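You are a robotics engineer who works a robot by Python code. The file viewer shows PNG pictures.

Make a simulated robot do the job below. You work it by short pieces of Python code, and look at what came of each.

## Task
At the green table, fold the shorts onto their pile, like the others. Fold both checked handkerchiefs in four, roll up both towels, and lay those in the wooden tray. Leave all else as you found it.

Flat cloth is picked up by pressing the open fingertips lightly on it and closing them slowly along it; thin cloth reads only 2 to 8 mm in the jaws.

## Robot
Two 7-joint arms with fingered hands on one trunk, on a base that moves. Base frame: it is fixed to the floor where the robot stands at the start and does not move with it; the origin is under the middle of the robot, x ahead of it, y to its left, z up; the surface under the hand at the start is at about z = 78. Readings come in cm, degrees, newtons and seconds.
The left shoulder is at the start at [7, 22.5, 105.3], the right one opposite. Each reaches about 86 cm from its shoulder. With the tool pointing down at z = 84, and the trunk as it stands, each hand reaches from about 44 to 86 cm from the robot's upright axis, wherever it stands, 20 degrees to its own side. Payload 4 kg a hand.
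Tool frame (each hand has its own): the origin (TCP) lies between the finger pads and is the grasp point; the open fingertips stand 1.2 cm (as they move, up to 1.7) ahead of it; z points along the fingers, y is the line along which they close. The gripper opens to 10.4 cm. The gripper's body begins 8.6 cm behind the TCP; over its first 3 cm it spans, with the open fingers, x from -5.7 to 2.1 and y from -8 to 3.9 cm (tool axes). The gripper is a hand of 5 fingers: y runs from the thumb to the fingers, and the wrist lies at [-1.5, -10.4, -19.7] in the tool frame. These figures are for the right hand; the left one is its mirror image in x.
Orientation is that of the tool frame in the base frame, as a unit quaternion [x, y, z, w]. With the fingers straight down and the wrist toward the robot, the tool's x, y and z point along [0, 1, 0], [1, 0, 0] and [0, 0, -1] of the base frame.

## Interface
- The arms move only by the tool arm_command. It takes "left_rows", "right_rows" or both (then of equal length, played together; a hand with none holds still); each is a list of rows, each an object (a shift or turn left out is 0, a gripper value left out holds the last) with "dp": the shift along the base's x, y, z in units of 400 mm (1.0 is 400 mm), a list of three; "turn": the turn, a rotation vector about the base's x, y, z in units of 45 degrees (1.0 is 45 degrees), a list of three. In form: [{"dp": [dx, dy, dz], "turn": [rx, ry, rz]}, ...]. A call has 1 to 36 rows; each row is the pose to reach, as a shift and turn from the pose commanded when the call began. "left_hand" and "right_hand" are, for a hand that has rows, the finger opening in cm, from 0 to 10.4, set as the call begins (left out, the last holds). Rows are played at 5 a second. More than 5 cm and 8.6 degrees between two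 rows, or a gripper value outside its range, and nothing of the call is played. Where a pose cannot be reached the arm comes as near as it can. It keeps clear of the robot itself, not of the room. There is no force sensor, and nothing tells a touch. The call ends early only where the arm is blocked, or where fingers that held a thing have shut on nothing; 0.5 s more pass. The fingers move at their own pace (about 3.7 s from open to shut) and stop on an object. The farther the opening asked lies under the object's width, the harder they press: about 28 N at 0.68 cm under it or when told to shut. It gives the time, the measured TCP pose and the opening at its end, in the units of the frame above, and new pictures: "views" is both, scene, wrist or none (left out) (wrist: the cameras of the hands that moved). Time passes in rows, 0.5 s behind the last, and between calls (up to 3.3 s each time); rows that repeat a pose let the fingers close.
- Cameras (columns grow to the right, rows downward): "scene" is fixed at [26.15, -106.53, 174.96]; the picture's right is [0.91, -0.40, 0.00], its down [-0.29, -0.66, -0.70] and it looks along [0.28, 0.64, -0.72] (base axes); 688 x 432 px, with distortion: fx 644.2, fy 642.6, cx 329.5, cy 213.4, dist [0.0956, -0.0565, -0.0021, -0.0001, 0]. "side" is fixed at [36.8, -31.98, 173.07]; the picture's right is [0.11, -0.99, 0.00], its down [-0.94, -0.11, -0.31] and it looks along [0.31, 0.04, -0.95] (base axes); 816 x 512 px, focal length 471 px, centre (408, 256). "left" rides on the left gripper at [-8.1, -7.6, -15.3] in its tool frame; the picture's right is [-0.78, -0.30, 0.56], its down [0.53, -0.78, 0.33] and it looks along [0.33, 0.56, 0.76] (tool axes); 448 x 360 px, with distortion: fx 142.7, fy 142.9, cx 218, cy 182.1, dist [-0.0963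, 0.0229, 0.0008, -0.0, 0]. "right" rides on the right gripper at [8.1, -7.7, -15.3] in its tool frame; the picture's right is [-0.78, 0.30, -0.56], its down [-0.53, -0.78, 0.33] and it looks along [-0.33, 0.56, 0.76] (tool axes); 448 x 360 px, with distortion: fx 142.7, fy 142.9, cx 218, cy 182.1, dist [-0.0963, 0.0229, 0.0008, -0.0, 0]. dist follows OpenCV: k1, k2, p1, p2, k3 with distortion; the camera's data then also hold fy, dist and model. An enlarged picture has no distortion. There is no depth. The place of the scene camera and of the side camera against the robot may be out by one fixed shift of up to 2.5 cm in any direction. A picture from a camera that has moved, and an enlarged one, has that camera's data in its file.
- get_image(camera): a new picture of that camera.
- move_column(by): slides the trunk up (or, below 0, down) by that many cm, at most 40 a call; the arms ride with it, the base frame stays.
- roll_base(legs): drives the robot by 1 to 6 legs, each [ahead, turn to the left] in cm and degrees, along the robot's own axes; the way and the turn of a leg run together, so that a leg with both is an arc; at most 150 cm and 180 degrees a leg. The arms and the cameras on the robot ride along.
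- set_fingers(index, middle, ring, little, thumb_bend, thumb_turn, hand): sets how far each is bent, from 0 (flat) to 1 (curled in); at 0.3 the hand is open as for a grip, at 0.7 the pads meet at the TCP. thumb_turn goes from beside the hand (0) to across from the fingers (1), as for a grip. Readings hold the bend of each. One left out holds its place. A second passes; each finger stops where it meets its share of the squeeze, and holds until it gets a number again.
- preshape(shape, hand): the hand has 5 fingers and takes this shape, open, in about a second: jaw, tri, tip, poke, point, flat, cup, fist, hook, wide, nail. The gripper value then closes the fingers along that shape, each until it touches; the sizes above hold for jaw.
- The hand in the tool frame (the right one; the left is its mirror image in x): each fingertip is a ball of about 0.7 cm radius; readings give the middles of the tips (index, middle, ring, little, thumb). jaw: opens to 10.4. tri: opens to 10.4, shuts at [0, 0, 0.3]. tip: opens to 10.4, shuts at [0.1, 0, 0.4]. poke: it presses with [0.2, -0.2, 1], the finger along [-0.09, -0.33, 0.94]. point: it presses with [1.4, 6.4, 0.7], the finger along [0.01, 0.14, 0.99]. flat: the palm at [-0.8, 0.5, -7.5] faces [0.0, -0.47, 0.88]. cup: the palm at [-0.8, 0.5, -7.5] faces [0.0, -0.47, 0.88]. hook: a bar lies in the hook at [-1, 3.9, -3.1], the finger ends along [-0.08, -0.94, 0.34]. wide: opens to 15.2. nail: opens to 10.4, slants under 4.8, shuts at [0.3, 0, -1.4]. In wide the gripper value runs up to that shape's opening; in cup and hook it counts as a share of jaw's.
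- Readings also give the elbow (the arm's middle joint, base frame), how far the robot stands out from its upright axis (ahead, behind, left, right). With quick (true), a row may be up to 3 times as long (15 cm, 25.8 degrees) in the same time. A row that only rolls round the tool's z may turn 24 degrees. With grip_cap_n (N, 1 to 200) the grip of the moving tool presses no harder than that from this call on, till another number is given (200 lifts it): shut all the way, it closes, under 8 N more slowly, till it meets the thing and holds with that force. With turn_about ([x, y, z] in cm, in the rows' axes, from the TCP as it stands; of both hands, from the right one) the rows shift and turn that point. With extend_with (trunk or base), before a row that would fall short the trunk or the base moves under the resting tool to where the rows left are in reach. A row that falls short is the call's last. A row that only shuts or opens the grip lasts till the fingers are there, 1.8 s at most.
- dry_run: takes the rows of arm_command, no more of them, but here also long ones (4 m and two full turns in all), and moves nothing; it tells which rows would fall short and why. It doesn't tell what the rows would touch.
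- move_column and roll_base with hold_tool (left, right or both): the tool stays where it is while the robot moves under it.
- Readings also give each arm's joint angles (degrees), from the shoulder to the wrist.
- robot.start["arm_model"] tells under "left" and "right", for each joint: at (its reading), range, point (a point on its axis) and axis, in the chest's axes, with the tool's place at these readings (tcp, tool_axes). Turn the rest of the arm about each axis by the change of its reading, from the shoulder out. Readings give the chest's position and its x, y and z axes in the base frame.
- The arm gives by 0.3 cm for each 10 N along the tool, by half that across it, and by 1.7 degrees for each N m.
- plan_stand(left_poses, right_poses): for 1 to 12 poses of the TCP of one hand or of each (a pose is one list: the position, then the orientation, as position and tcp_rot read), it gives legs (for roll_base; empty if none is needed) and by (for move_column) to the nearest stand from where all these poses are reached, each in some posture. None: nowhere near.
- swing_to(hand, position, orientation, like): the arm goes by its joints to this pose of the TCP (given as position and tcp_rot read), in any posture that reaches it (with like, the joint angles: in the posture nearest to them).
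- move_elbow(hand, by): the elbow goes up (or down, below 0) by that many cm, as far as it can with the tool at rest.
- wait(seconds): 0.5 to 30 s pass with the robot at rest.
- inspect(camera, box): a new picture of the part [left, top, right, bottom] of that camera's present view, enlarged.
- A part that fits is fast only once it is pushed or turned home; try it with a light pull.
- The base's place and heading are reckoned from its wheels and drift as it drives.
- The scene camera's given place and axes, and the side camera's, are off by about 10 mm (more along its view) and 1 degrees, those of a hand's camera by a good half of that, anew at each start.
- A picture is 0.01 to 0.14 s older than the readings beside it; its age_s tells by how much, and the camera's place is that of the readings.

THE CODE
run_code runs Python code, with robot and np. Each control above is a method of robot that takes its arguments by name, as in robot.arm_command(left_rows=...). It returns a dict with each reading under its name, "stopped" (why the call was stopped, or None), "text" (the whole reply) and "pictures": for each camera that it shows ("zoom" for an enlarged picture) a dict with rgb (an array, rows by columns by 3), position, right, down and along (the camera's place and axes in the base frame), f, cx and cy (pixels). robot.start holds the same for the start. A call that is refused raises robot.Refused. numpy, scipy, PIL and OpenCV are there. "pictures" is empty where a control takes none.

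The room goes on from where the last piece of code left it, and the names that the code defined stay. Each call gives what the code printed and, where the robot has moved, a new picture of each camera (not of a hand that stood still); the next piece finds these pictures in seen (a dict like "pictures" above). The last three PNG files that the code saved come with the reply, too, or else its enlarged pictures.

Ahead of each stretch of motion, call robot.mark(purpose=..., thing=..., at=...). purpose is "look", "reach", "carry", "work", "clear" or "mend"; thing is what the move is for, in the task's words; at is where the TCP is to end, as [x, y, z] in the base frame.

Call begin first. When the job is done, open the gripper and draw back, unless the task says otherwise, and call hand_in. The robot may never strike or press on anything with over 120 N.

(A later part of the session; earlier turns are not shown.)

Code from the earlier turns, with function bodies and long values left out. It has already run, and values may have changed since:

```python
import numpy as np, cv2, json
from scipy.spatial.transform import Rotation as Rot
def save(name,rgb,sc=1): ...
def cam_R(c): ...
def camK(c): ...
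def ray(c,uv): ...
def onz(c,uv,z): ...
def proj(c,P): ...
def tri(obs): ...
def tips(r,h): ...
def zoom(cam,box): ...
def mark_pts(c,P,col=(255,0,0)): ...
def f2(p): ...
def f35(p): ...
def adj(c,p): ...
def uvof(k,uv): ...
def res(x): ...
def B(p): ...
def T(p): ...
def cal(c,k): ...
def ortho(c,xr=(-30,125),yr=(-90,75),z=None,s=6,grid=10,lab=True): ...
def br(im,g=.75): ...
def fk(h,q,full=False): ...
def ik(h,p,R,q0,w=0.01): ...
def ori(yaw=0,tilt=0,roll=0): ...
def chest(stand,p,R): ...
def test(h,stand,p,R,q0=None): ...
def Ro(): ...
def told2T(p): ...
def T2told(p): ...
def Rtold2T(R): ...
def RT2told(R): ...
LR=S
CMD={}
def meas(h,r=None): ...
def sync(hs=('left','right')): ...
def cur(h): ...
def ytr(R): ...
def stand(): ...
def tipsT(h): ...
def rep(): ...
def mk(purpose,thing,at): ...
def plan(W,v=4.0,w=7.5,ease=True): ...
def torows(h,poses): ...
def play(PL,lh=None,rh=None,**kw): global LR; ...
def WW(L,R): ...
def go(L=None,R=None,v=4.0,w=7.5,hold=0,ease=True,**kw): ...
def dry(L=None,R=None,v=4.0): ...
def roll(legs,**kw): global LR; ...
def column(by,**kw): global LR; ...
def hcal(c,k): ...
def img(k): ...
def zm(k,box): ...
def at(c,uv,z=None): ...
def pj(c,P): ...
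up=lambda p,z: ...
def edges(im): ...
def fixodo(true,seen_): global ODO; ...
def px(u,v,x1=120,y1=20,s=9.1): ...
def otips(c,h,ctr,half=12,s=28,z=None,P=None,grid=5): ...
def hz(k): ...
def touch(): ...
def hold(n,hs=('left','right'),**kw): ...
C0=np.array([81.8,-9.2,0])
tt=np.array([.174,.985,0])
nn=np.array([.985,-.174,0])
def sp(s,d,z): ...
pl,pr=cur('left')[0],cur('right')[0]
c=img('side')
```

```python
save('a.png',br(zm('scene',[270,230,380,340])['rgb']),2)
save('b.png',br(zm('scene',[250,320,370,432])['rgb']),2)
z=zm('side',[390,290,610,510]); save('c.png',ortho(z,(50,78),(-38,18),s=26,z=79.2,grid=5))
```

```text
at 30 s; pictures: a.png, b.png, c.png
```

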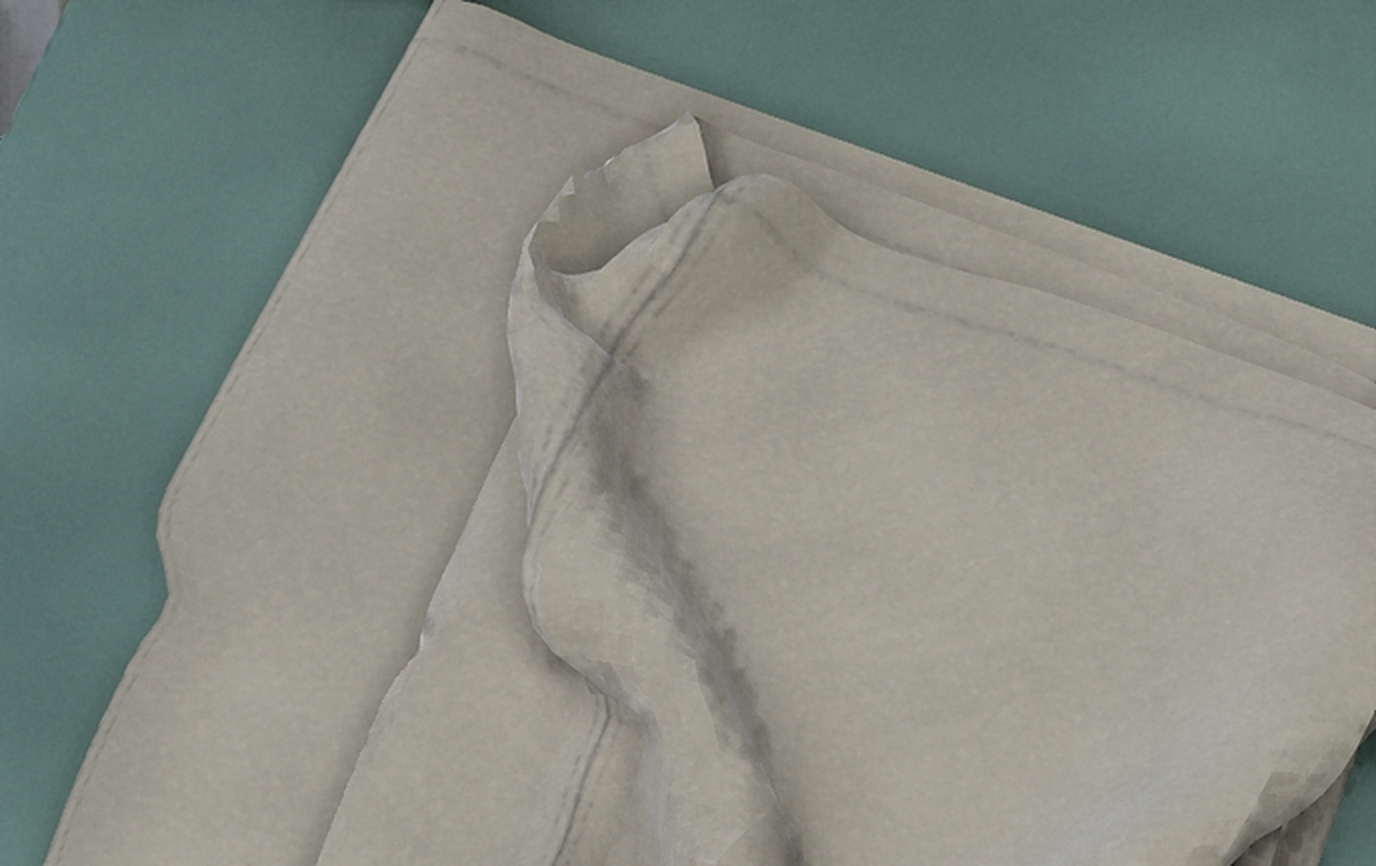

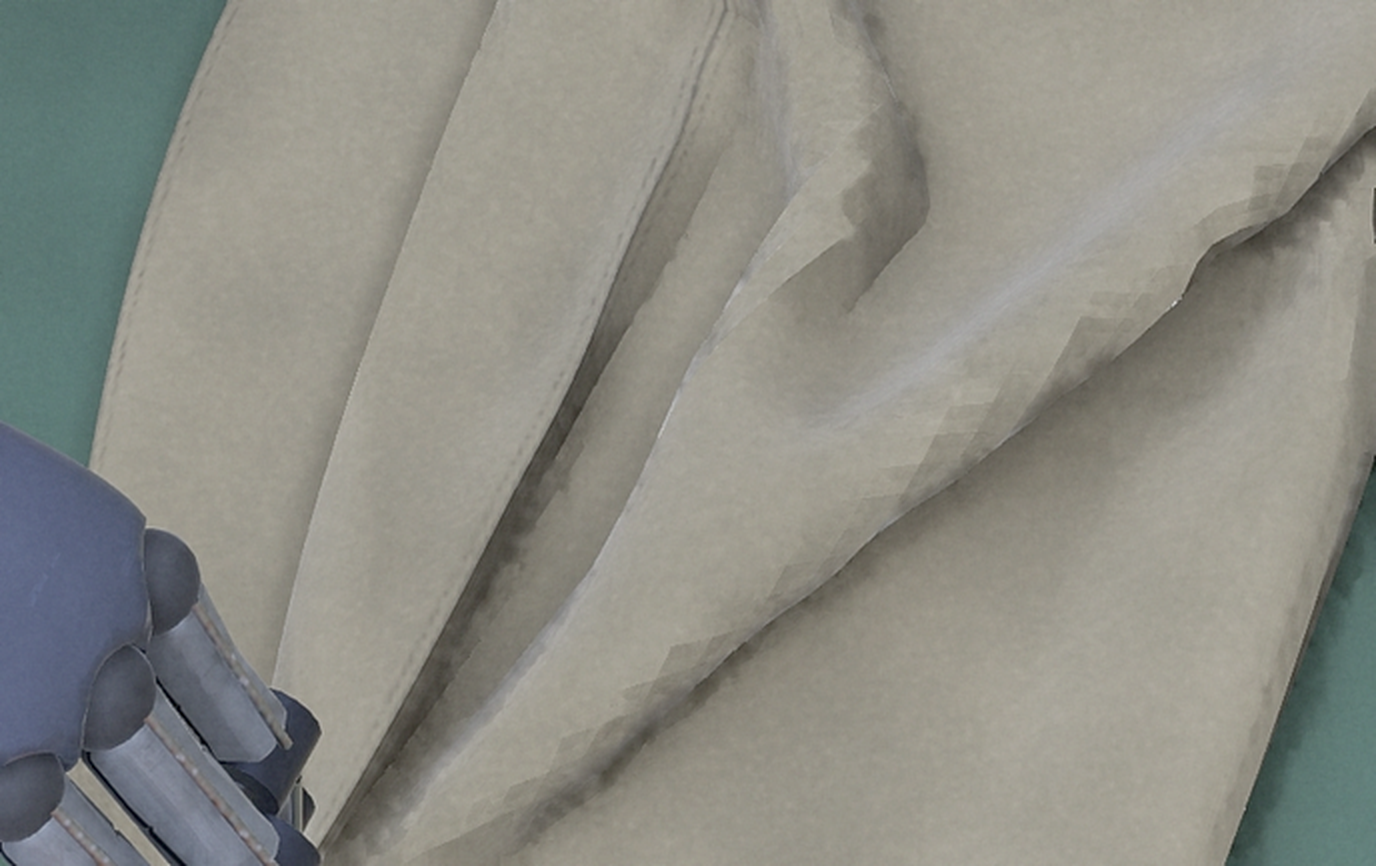

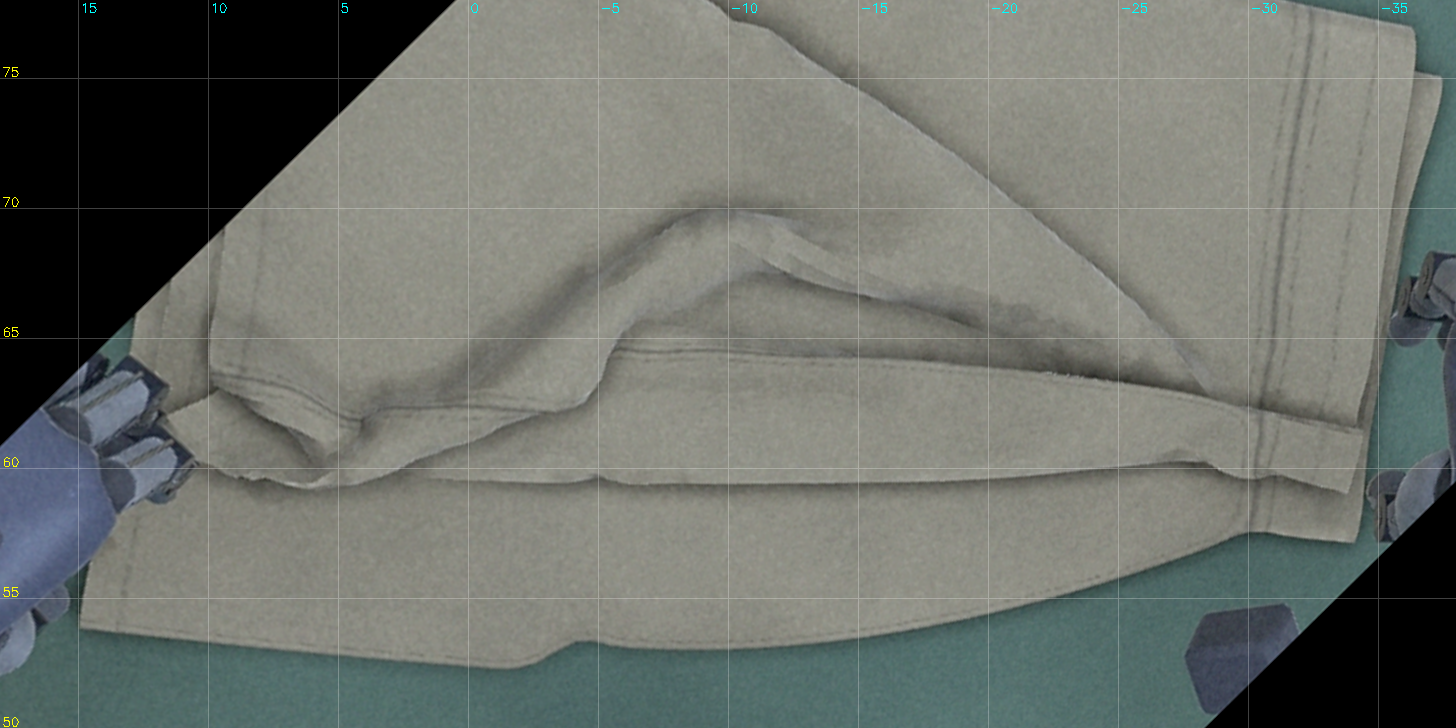

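```python
za=zm('scene',[270,230,380,340]); zb=zm('scene',[250,320,370,432]); zs=z
def tri2(c1,uv1,c2,xy,z0):
    "uv1 in c1; xy: where the point shows in c2's top view drawn for height z0"
    P,e=tri([(c1,uv1),(c2,pj(c2,[xy[0],xy[1],z0]))]); return T(P),e
print('seam corner',tri2(za,(360,93),zs,(63.3,9.9),79.2))
print('front hem tip',tri2(za,(345,57),zs,(62.1,11.7),79.2))
print('seam kink',tri2(za,(305,180),zs,(61.8,3.9),79.2))
print('seam valley',tri2(za,(304,349),zs,(64.3,-5.4),79.2))
print('flap notch',tri2(za,(212,322),zs,(59.6,-5.1),79.2))
print('bottom corner',tri2(za,(217,1),zs,(53.9,15),79.2))
print(LR['left_fingertips'])
```

```text
seam corner (array([63.01,  9.7 , 79.99]), array([0.17, 0.17]))
front hem tip (array([61.77, 11.43, 80.37]), array([0.16, 0.16]))
seam kink (array([61.71,  3.86, 79.8 ]), array([0.01, 0.01]))
seam valley (array([64.25, -5.36, 79.73]), array([0.06, 0.06]))
flap notch (array([59.69, -5.01, 79.61]), array([0.17, 0.17]))
bottom corner (array([53.87, 15.12, 78.28]), array([0.11, 0.11]))
[[-0.63, 2.7, 0.37], [1.04, 2.87, 0.41], [2.67, 2.81, 0.11], [4.27, 3.01, -1.4], [-0.03, -2.8, 0.27]]
at 30 s; pictures: 065_zoom.png, 066_zoom.png
```

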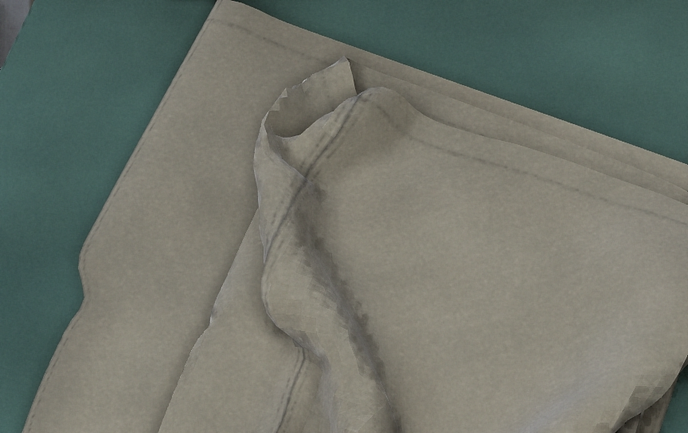

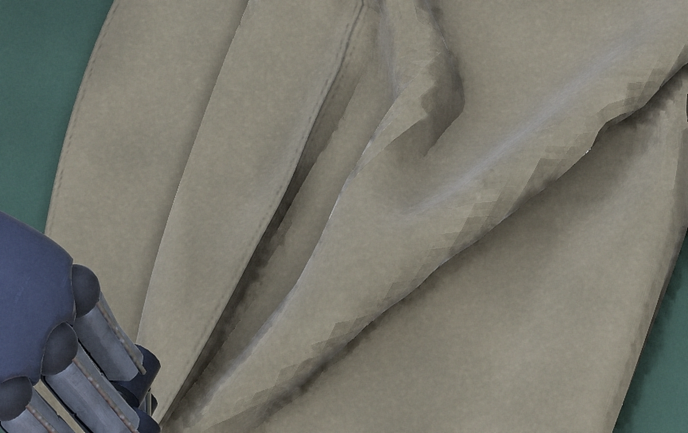

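```python
fixodo([(53.9,15.1),(57.2,-34.1)],[(53.45,15.1),(56.8,-34.1)])
GL=np.array([62.9,7.2,0]);GR=np.array([63.2,-14.5,0]);OL,OR=ori(-22,0),ori(5,0)
mk('mend','shorts',up(GL,79.6))
go([(up(GL,84),OL),(up(GL,79.6),OL)],[(up(GR,84),OR),(up(GR,79.7),OR)],v=[4,1.5],lh=2.8,rh=2.8); touch()
save('a.png',np.hstack([br(hz('left')['rgb']),br(hz('right')['rgb'])]),1.5)
```

```text
ODO [-0.16  0.72  0.68] res [-0.01  0.   -0.   -0.  ]
left cmd z 79.6 err [-0.23  0.13  0.19] tipz [79.39 79.41 79.73 81.15 79.5 ] w 2.66 [0.6, 0.59, 0.59, 0.59, 0.6, 1.0]
right cmd z 79.7 err [-0.17  0.04  0.2 ] tipz [79.5  79.48 79.97 81.05 79.64] w 2.56 [0.59, 0.59, 0.59, 0.59, 0.6, 1.0]
at 32 s; pictures: scene, right, left, side, a.png
```

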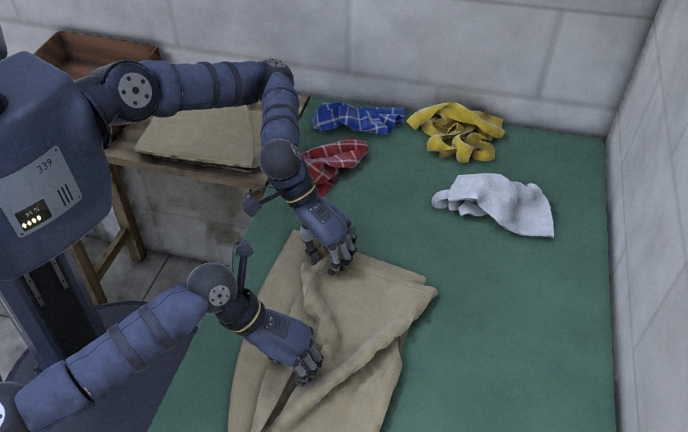

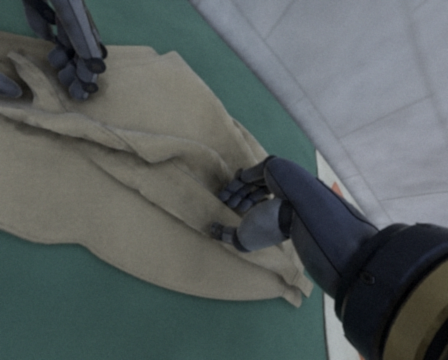

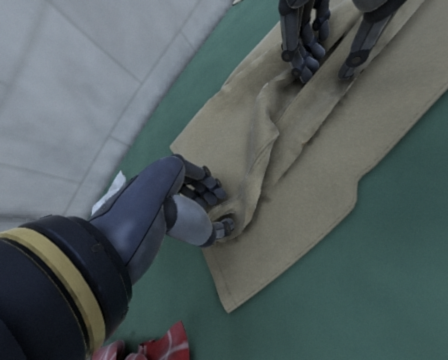

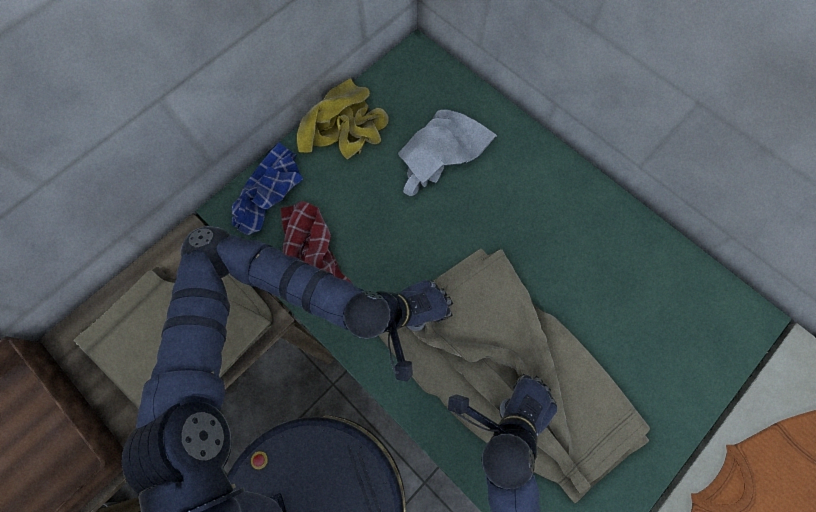

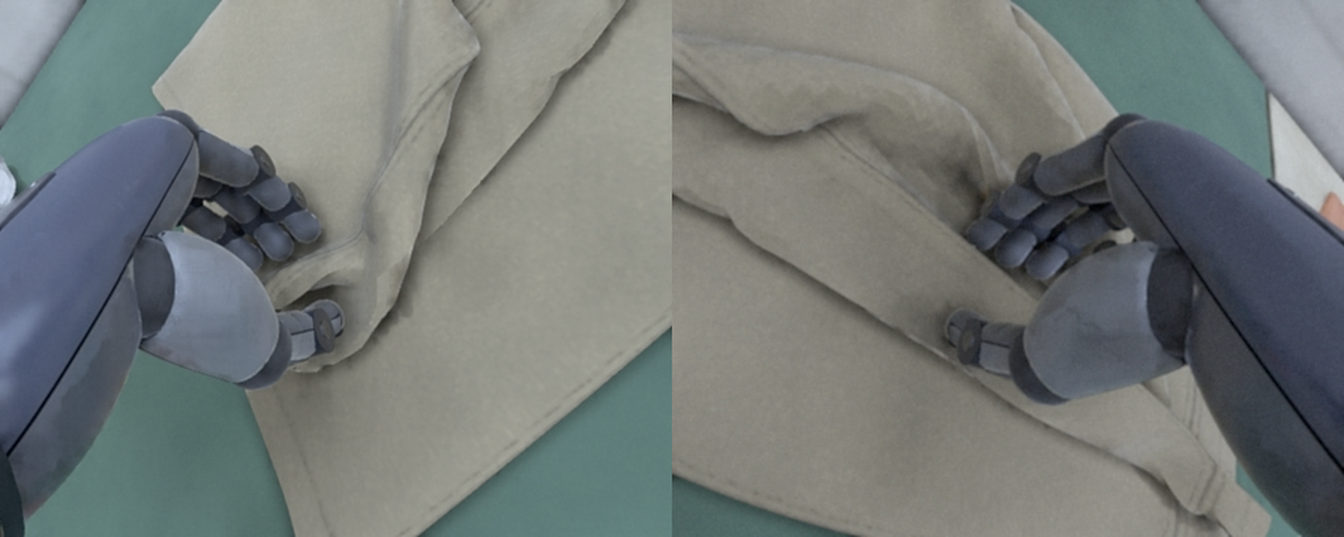

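```python
hold(5,lh=0,rh=0); touch()
go([(up(GL+[-1.5,.7,0],83.5),OL),(up(GL+[-5,2.5,0],84),ori(-22,8))],[(up(GR+[-1.5,0,0],84),OR),(up(GR+[-6,0,0],84),ori(5,8))],v=1.8); touch()
save('a.png',np.hstack([br(hz('left')['rgb']),br(hz('right')['rgb'])]),1.5)
save('b.png',br(zm('scene',[170,180,490,432])['rgb']),1.5)
```

```text
left cmd z 79.6 err [-0.24  0.14  0.25] tipz [79.39 79.46 79.87 81.12 79.47] w 0.0 [0.67, 0.71, 0.72, 0.72, 0.7, 1.0]
right cmd z 79.7 err [-0.18  0.06  0.25] tipz [79.52 79.65 79.99 81.11 79.67] w 0.0 [0.69, 0.72, 0.72, 0.71, 0.7, 1.0]
left cmd z 84.0 err [0.06 0.03 0.15] tipz [83.8  83.77 84.15 85.42 83.7 ] w 0.0 [0.66, 0.71, 0.72, 0.72, 0.7, 1.0]
right cmd z 84.0 err [-0.24  0.05  0.13] tipz [83.74 83.84 84.16 85.31 83.79] w 0.0 [0.69, 0.72, 0.72, 0.71, 0.7, 1.0]
at 37 s; pictures: scene, right, left, side, a.png, b.png
```

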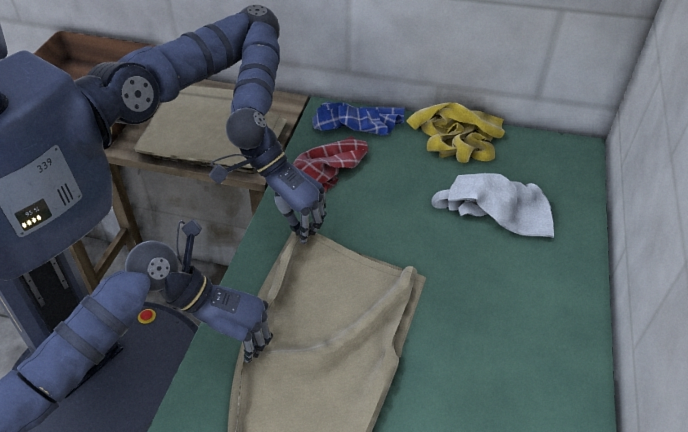

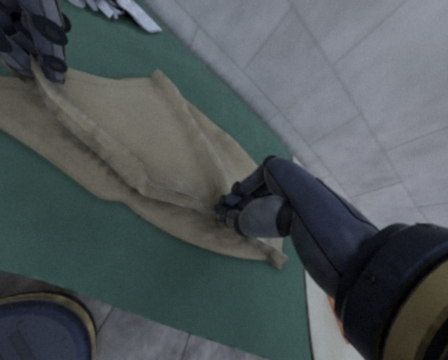

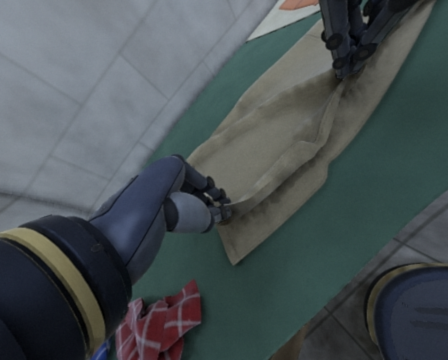

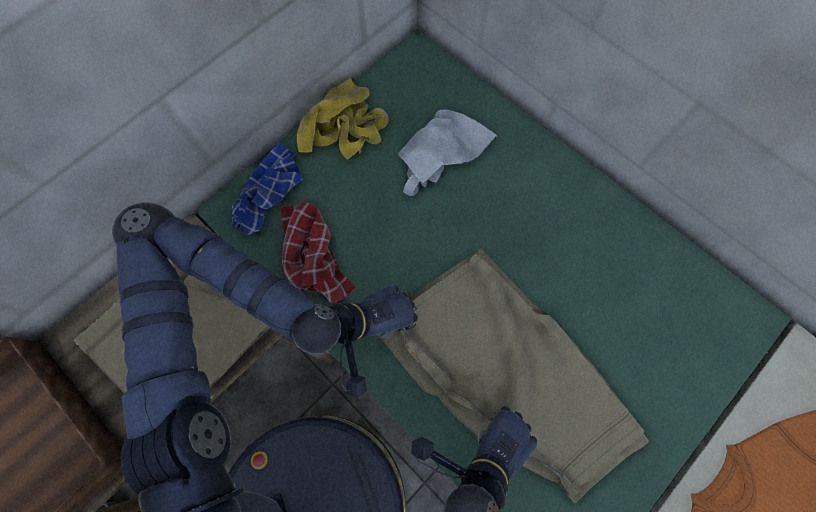

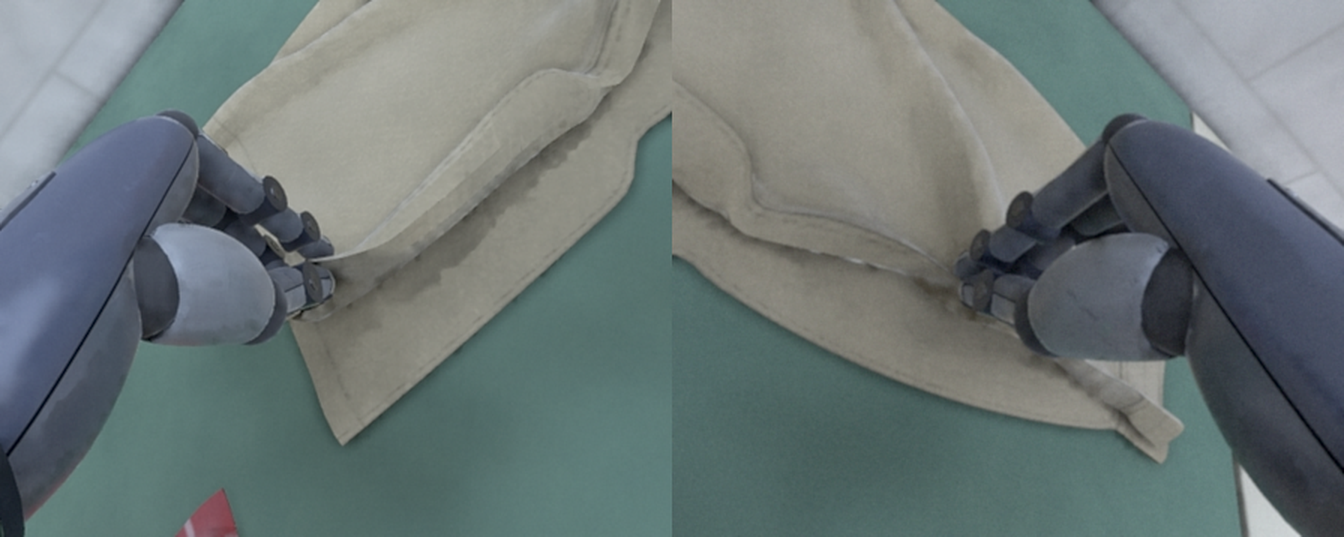

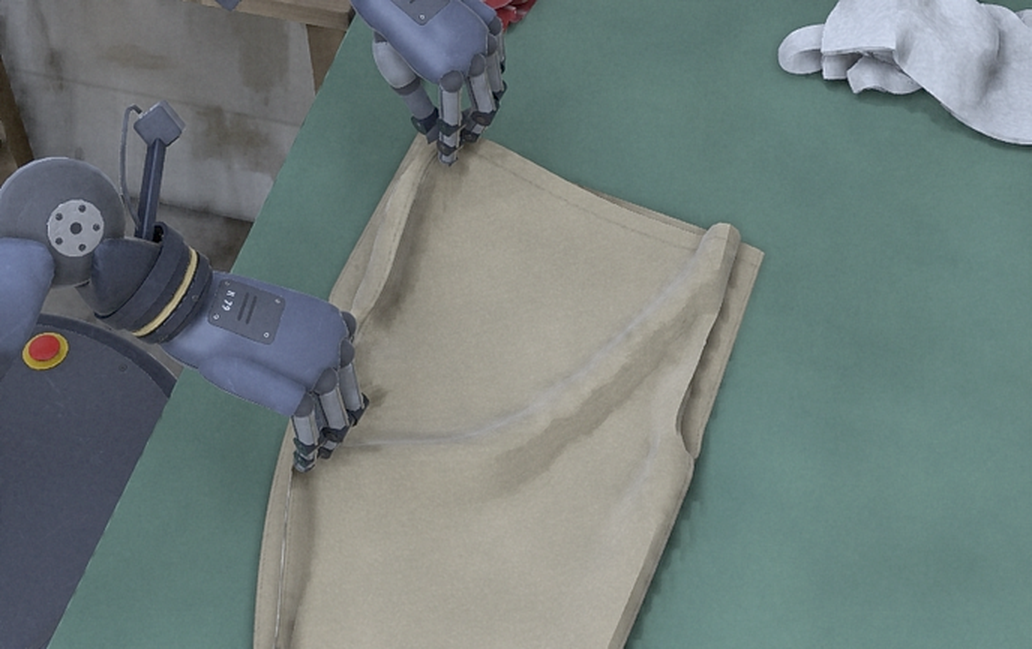

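```python
pl,pr=cur('left')[0],cur('right')[0]
mk('mend','shorts',up(pl+[-1,.8,0],80.7))
go([(up(pl+[-.9,1.0,0],80.7),ori(-22,20))],[(up(pr+[-1.0,-.2,0],80.7),ori(0,20))],v=1.2)
mk('clear','shorts',up(pl+[-5,2,0],90))
go([(up(pl+[-1.8,1.3,0],80.8),ori(-22,14)),(up(pl+[-5.5,2.3,0],80.6),ori(-25,5)),(up(pl+[-5.5,6,0],91),ori(-35,0))],
   [(up(pr+[-1.9,-.2,0],80.8),ori(0,14)),(up(pr+[-6,-.2,0],80.6),ori(0,5)),(up(pr+[-7,-3,0],91),ori(0,0))],v=[.3,1.2,3],lh=3.5,rh=3.5); rep()
z=zm('side',[350,230,670,512]); save('a.png',ortho(z,(44,92),(-42,22),s=20,z=78.8,grid=5))
save('b.png',br(zm('scene',[170,180,490,432])['rgb']),1.5)
```

```text
left [53.49 14.71 94.29] ytr [-35.  -12.   -0.2] err [ 1.09 -0.99  3.29] w 3.53 q [ 36.  93. -13. 134.  95. -83.  33.] elb [ 37.  47. 108.]
right [ 50.63 -17.32  93.35] ytr [ 3.2 -7.9  1.2] err [0.43 0.18 2.35] w 3.6 q [  80.   18.  -62.  112.   64. -101.   57.] elb [ 31. -45. 101.]
stand [  7.67  -1.28 -23.32 105.25] t 41.1 stopped: None
at 41 s; pictures: scene, right, left, side, a.png, b.png
```

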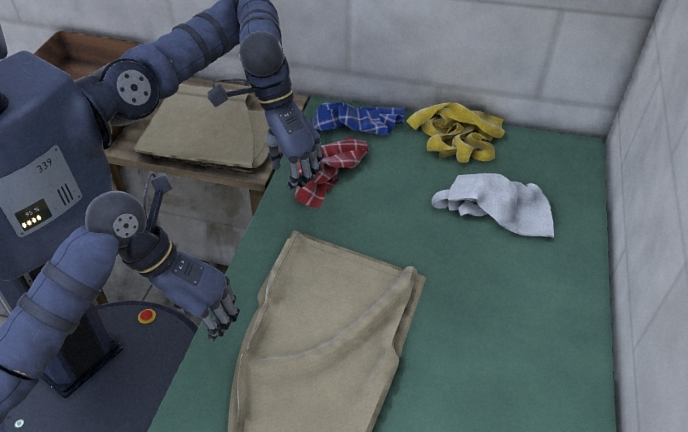

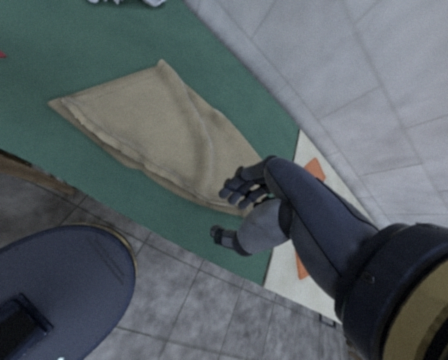

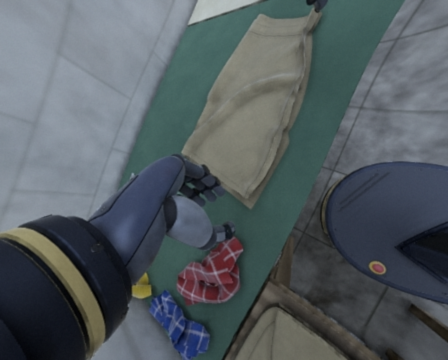

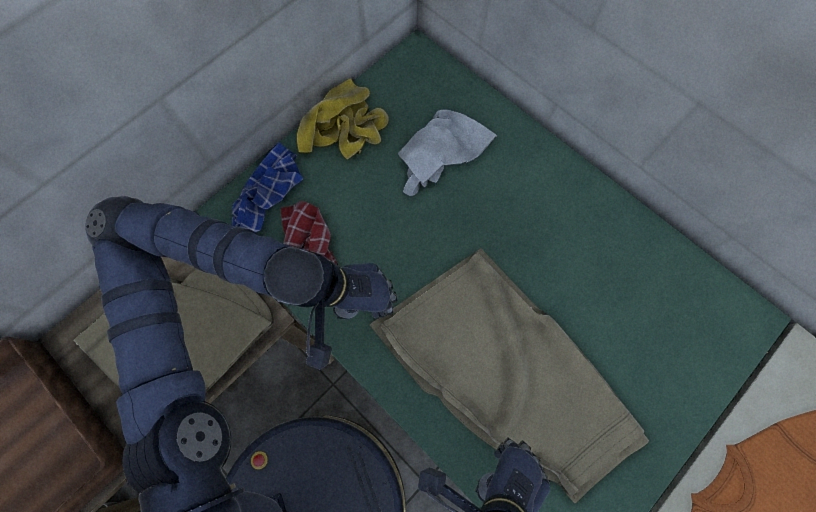

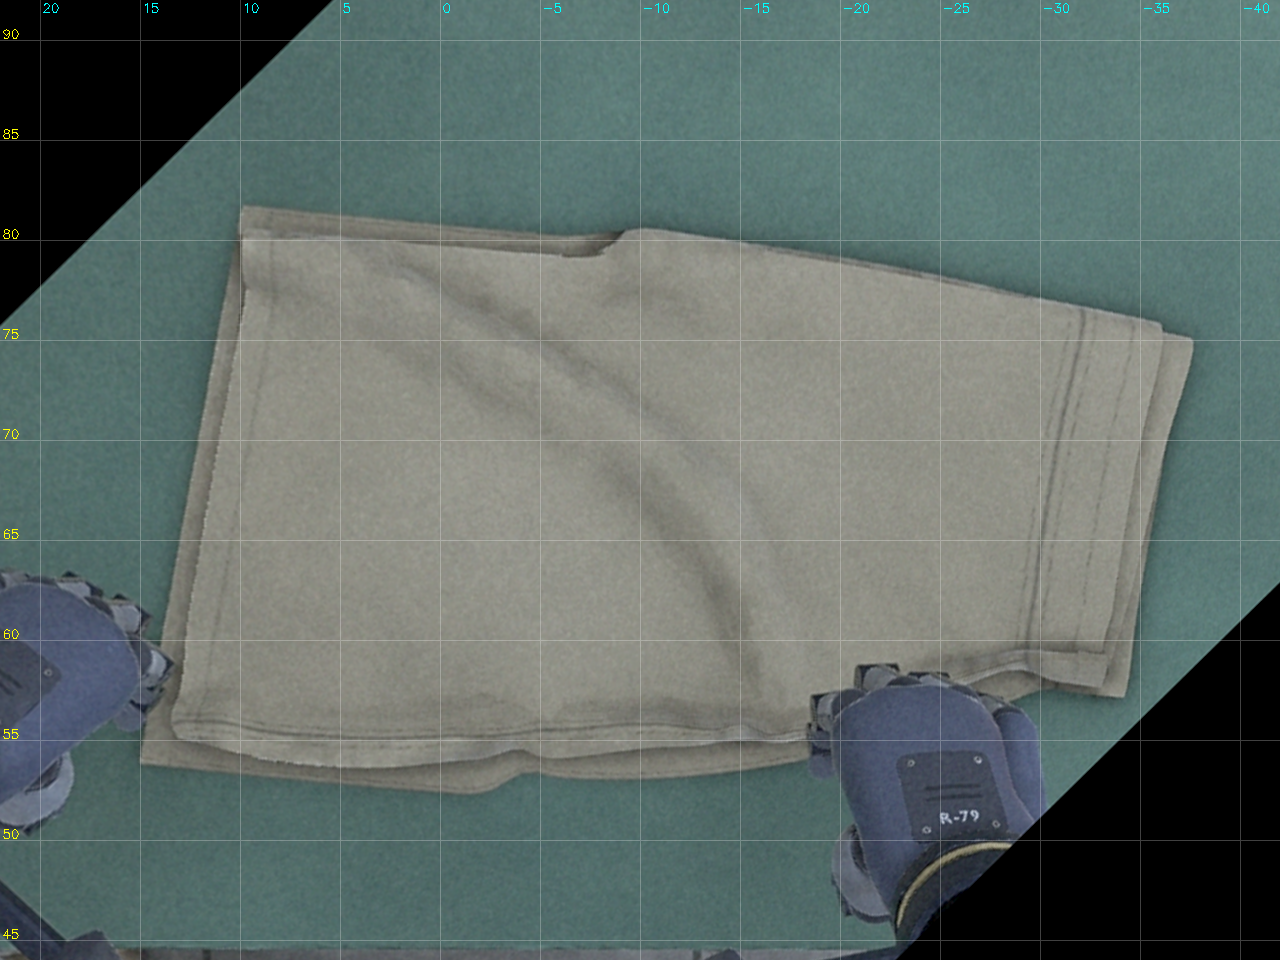

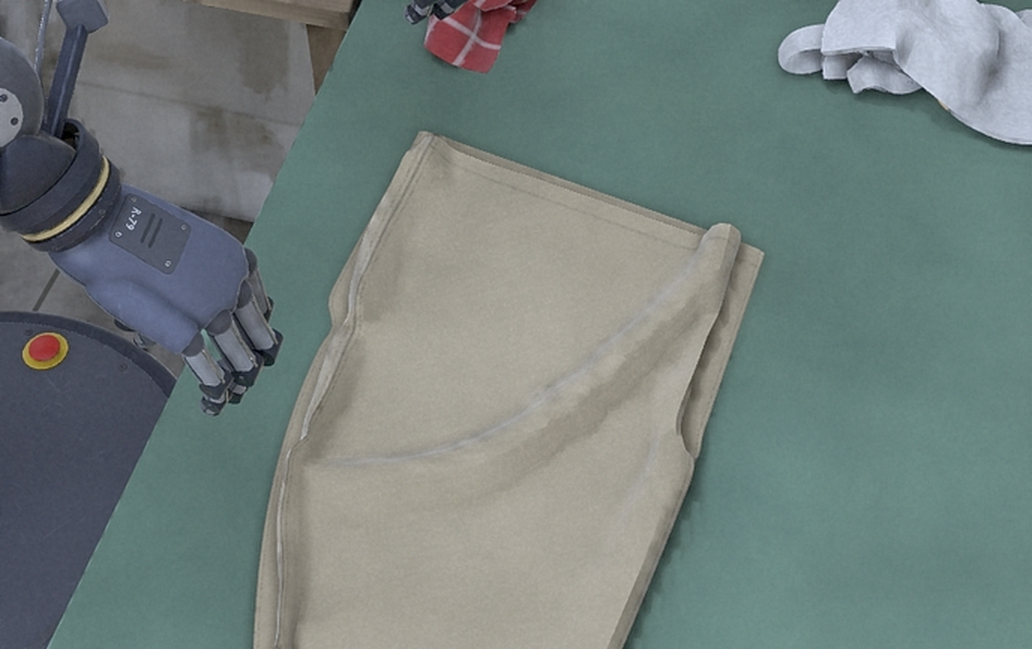

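```python
print(LR['text'])
r=robot.dry_run(left_rows=[dict(dp=[0,0,0])],right_rows=[dict(dp=[0,0,0])]); print(r['text'])
print(B(tipsT('left')), [ (T2told(cur(h)[0]+np.array(LR[h+'_fingertips'])@cur(h)[1].T)) for h in ('left',)], T2told(tipsT('left')))
```

```text
clock: 41.1
left_position: [50.47, -22.96, 94.29]
left_tcp_rot: [0.985, 0.138, -0.016, -0.103]
left_gripper_width: 3.53
left_shape: jaw
left_bend: [0.56, 0.57, 0.57, 0.56, 0.56, 1.0]
left_fingertips: [[-0.59, 2.55, 0.43], [1.1, 2.5, 0.44], [2.85, 2.51, 0.02], [4.31, 2.74, -1.21], [-0.02, -2.58, 0.21]]
left_joint angles: [35.5, 93.2, -12.6, 134.4, 94.8, -83.1, 32.8]
left_elbow: [57.5, 12.4, 107.6]
right_position: [28.06, -46.02, 93.35]
right_tcp_rot: [0.888, 0.454, -0.022, -0.066]
right_gripper_width: 3.6
right_shape: jaw
right_bend: [0.56, 0.57, 0.57, 0.56, 0.55, 1.0]
right_fingertips: [[0.53, 2.46, 0.41], [-1.05, 2.4, 0.35], [-2.69, 2.57, 0.1], [-4.33, 2.71, -1.16], [-0.03, -2.56, 0.26]]
right_joint angles: [80.0, 17.6, -62.4, 111.7, 63.6, -100.9, 57.1]
right_elbow: [-4.5, -55.0, 100.6]
left joints allow a turn about the tool's z of: [200.0, -30.0]
right joints allow a turn about the tool's z of: [140.0, -180.0]
trunk travel left (down, up): [-54.8, 39.2]
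robot x, y, heading: [4.88, -6.36, -62.4]
stands out: [53.0, 27.0, 62.0, 38.0]
chest position: [4.82, -6.49, 105.25]
chest axes: [[0.4647, -0.8855, -0.0003], [0.8855, 0.4647, -0.0002], [0.0004, -0.0002, 1.0]]
every row is in reach
left fingertips at the last pose, as now bent (base frame): [[50.5, -25.4, 93.4], [52.1, -24.9, 93.4], [53.8, -24.5, 93.8], [55.4, -24.5, 94.9], [49.7, -20.4, 94.5]]
right fingertips at the last pose, as now bent (base frame): [[30.4, -47.0, 92.7], [29.3, -48.3, 92.6], [28.5, -49.7, 92.9], [27.9, -51.2, 94.1], [26.0, -44.5, 93.4]]
[[ 51.18 -24.18  93.34]
 [ 52.78 -23.64  93.34]
 [ 54.49 -23.24  93.74]
 [ 56.03 -23.28  94.89]
 [ 50.3  -19.25  94.62]] [array([[ 50.38, -24.11,  90.57],
       [ 51.99, -23.6 ,  90.56],
       [ 53.68, -23.13,  90.98],
       [ 55.14, -22.95,  92.21],
       [ 49.52, -19.02,  90.79]])] [[ 50.56 -25.44  93.34]
 [ 52.17 -24.92  93.34]
 [ 53.88 -24.53  93.74]
 [ 55.42 -24.59  94.89]
 [ 49.75 -20.5   94.62]]
at 41 s; pictures: scene, side
```

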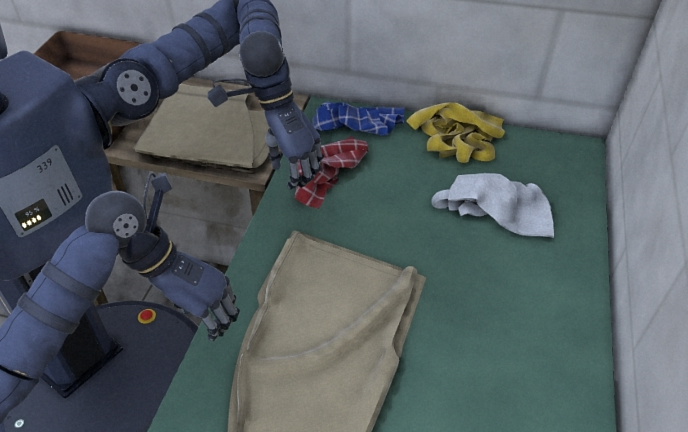

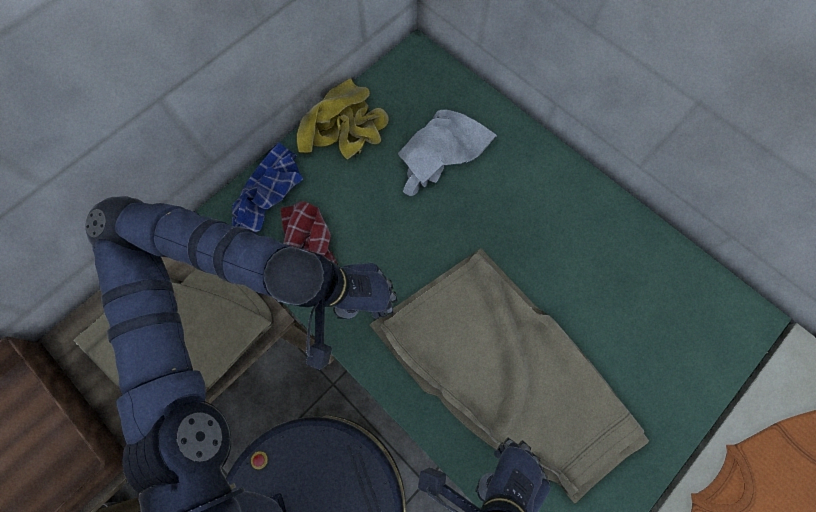

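```python
sync()
class Halt(Exception): pass
def extra(t): 
    keys=('clock','left_','right_','left joints','right joints','trunk travel','robot x','stands out','chest ')
    return '\n'.join(l for l in t.split('\n') if not l.startswith(keys))
def play(PL,lh=None,rh=None,check=True,tol=1.0,**kw):
    global LR
    N=len(next(iter(PL.values()))); k=int(np.ceil(N/36)); cuts=np.linspace(0,N,k+1).round().astype(int)
    for a,b in zip(cuts[:-1],cuts[1:]):
        args={h+'_rows':torows(h,l[a:b]) for h,l in PL.items()}
        if check:
            t=robot.dry_run(**args)['text']
            if not t.startswith('every row is in reach'): raise Halt('dry run (%d rows): '%(b-a)+t)
        if a==0:
            if lh is not None: args['left_hand']=lh
            if rh is not None: args['right_hand']=rh
        LR=robot.arm_command(**args,**kw)
        for h,l in PL.items(): CMD[h]=(T2told(l[b-1][0]),RT2told(l[b-1][1]))
        x=extra(LR['text'])
        if x.strip(): print('NOTE',x)
        bad=[h for h in PL if np.linalg.norm(meas(h)[0]-cur(h)[0])>tol or np.degrees(Rot.from_matrix(meas(h)[1]@cur(h)[1].T).magnitude())>3.5*tol]
        if LR['stopped'] or bad:
            rep(); sync(PL.keys()); raise Halt('stopped %s off %s'%(LR['stopped'],bad))
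    return True
def hd(yaw): return np.array([np.cos(np.radians(yaw)),np.sin(np.radians(yaw)),0])
GL=np.array([79.4,-12.0,0]); OL=ori(-35,0); GR=np.array([54.7,-6.0,0]); OR=ori(-12,4.5)
Lw=[((68,4,92),ori(-35,-4)),(up(GL,84),OL),(up(GL,79.05),OL)]; Rw=[((52.5,-11,89),ori(-5,-2)),(up(GR,84),OR),(up(GR,79.1),OR)]
dry(Lw,Rw)
st=(25,-10,105,123)
for h,p,R in [('left',(14.5,54.5,107),ori(115,25)),('left',(14.5,28.5,82),ori(115,20)),('right',(36,54.5,107),ori(160,0,25)),('right',(36,28.5,82),ori(160,0,20))]:
    print(h,*test(h,st,p,R), R[:,2])
```

```text
13 rows: every row is in reach
left fingertips at the last pose, as now bent (base frame): [[53.8, -62.6, 78.7], [55.5, -62.1, 78.7], [57.1, -61.6, 79.1], [58.6, -61.4, 80.3], [53.0, -57.5, 78.8]]
right fingertips at the last pose, as now bent (base frame): [[40.4, -41.4, 78.9], [39.1, -42.4, 78.9], [37.9, -43.4, 79.2], [36.7, -44.5, 80.6], [36.8, -37.8, 78.6]]
left [ 67.43  -1.33 -66.22  82.82   1.25 -94.39  70.5 ] 0.04 [ -3.99  21.28 111.11] [ 20.62  37.74 120.48] [-0.18  0.38 -0.91]
left [ 21.4   15.3  -79.39 112.69 -33.46 -98.75  82.85] 0.05 [-8.27  0.9  93.03] [20.1  12.91 97.  ] [-0.14  0.31 -0.94]
right [ 65.86  37.47 -32.45  59.47  92.89 -99.95 -29.96] 0.05 [ 56.97  31.88 113.58] [ 49.11  59.96 124.26] [-0.14 -0.4  -0.91]
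right [ 25.78  69.83 -60.46 114.72  93.23 -39.71 -24.65] 0.09 [ 72.56  16.76 111.73] [ 48.49  32.56 100.08] [-0.12 -0.32 -0.94]
at 41 s; pictures: scene, side
```

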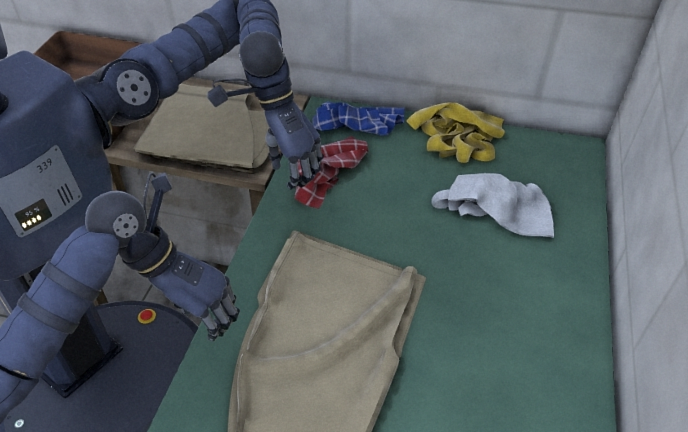

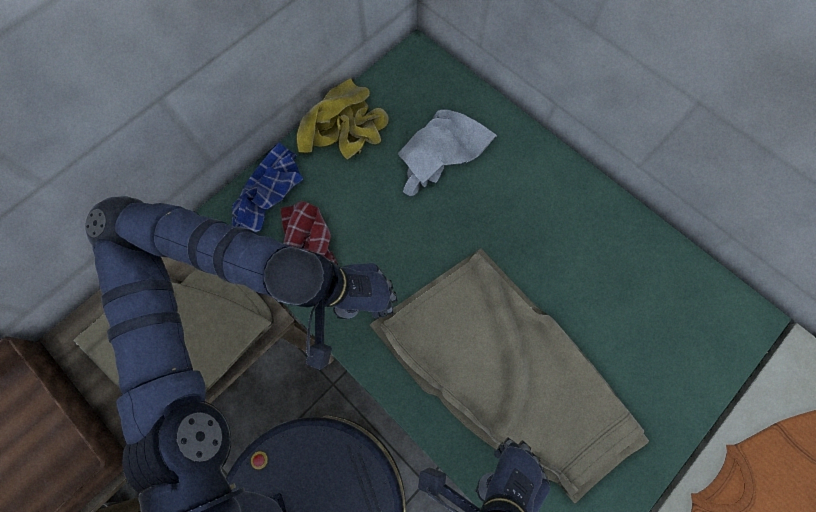

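```python
mk('reach','shorts',up(GL,79.1))
go([Lw[0],(up(GL,82.5),OL)],[Rw[0],(up(GR,82.5),OR)],v=[4,3],lh=3.9,rh=3.8); rep()
save('a.png',np.hstack([otips(img('left'),'left',GL,half=8,s=40,z=78.6),otips(img('right'),'right',GR,half=8,s=40,z=78.6)]))
```

```text
left [ 79.38 -12.    82.48] ytr [-35.2  -0.2   0. ] err [-0.02 -0.   -0.02] w 3.85 q [ 62.  26. -44.  74.  43. -76.  19.] elb [53. 18. 92.]
right [54.72 -5.99 82.49] ytr [-12.    4.2  -0.1] err [ 0.02  0.01 -0.01] w 3.82 q [ 78.  -1. -87. 104.  38. -96.  88.] elb [ 36. -35.  99.]
stand [  7.66  -1.28 -23.32 105.26] t 44.3 stopped: None
at 44 s; pictures: scene, right, left, side, a.png
```

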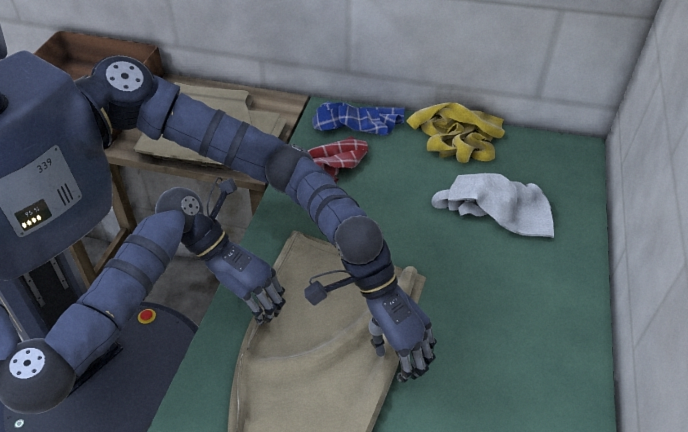

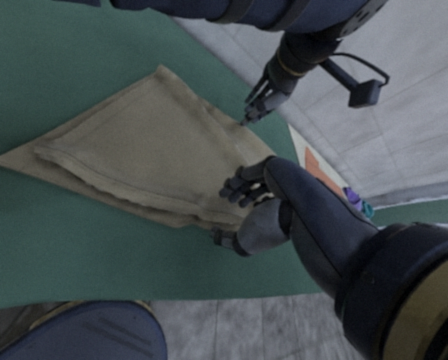

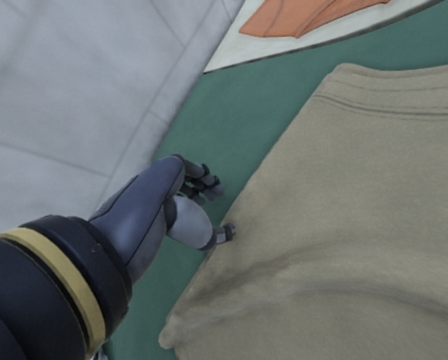

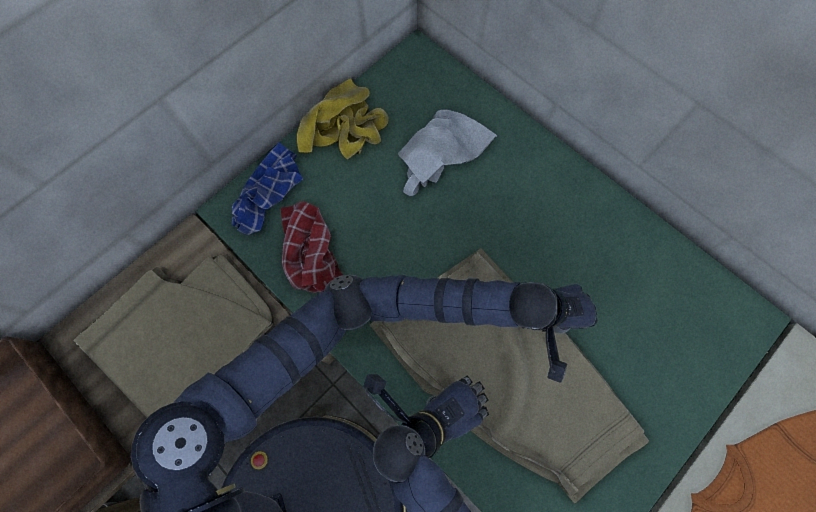

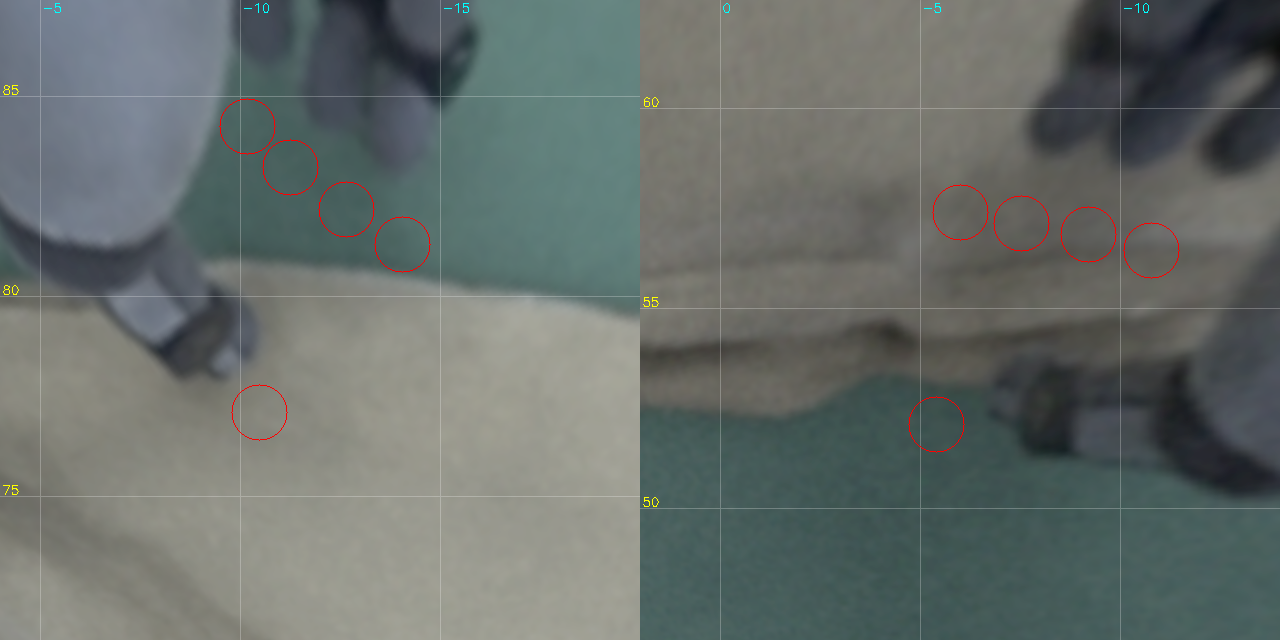

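```python
def scoop(spec,w0,extra_rows=3,**kw):
    "spec {hand: sign}: +1 fingers stay (thumb travels), -1 thumb stays, 0 both travel; w0 {hand: opening}"
    PL={}; n=int(np.ceil(max(w0.values())/0.56))+extra_rows
    for h,sg in spec.items():
        p,R=cur(h); d=R[:,1].copy(); d[2]=0; d/=np.linalg.norm(d)
        PL[h]=[(p+sg*d*min(.28*(i+1),w0[h]/2),R) for i in range(n)]
    return play(PL,lh=0 if 'left' in spec else None,rh=0 if 'right' in spec else None,**kw)
GL=GL+[.15,0,0]
go([(up(GL,79.1),OL)],[(up(GR,79.1),OR)],v=1.2); touch()
scoop({'left':-1,'right':1},{'left':3.9,'right':3.8}); touch()
save('a.png',np.hstack([br(hz('left')['rgb']),br(hz('right')['rgb'])]),1.5)
save('b.png',br(zm('scene',[200,250,460,420])['rgb']),1.7)
```

```text
left cmd z 79.1 err [-0.04  0.01  0.35] tipz [79.05 79.11 79.54 80.65 79.11] w 3.89 [0.55, 0.55, 0.55, 0.55, 0.55, 1.0]
right cmd z 79.1 err [-0.04 -0.04  0.24] tipz [79.17 79.14 79.51 80.83 78.91] w 3.85 [0.56, 0.55, 0.55, 0.56, 0.54, 1.0]
left cmd z 79.1 err [ 0.01 -0.06  0.47] tipz [79.14 79.1  79.64 80.92 79.33] w 0.0 [0.68, 0.7, 0.72, 0.72, 0.71, 1.0]
right cmd z 79.1 err [-0.04 -0.01  0.29] tipz [79.06 79.07 79.24 80.53 78.98] w 0.0 [0.71, 0.72, 0.72, 0.72, 0.67, 1.0]
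at 48 s; pictures: scene, right, left, side, a.png, b.png
```

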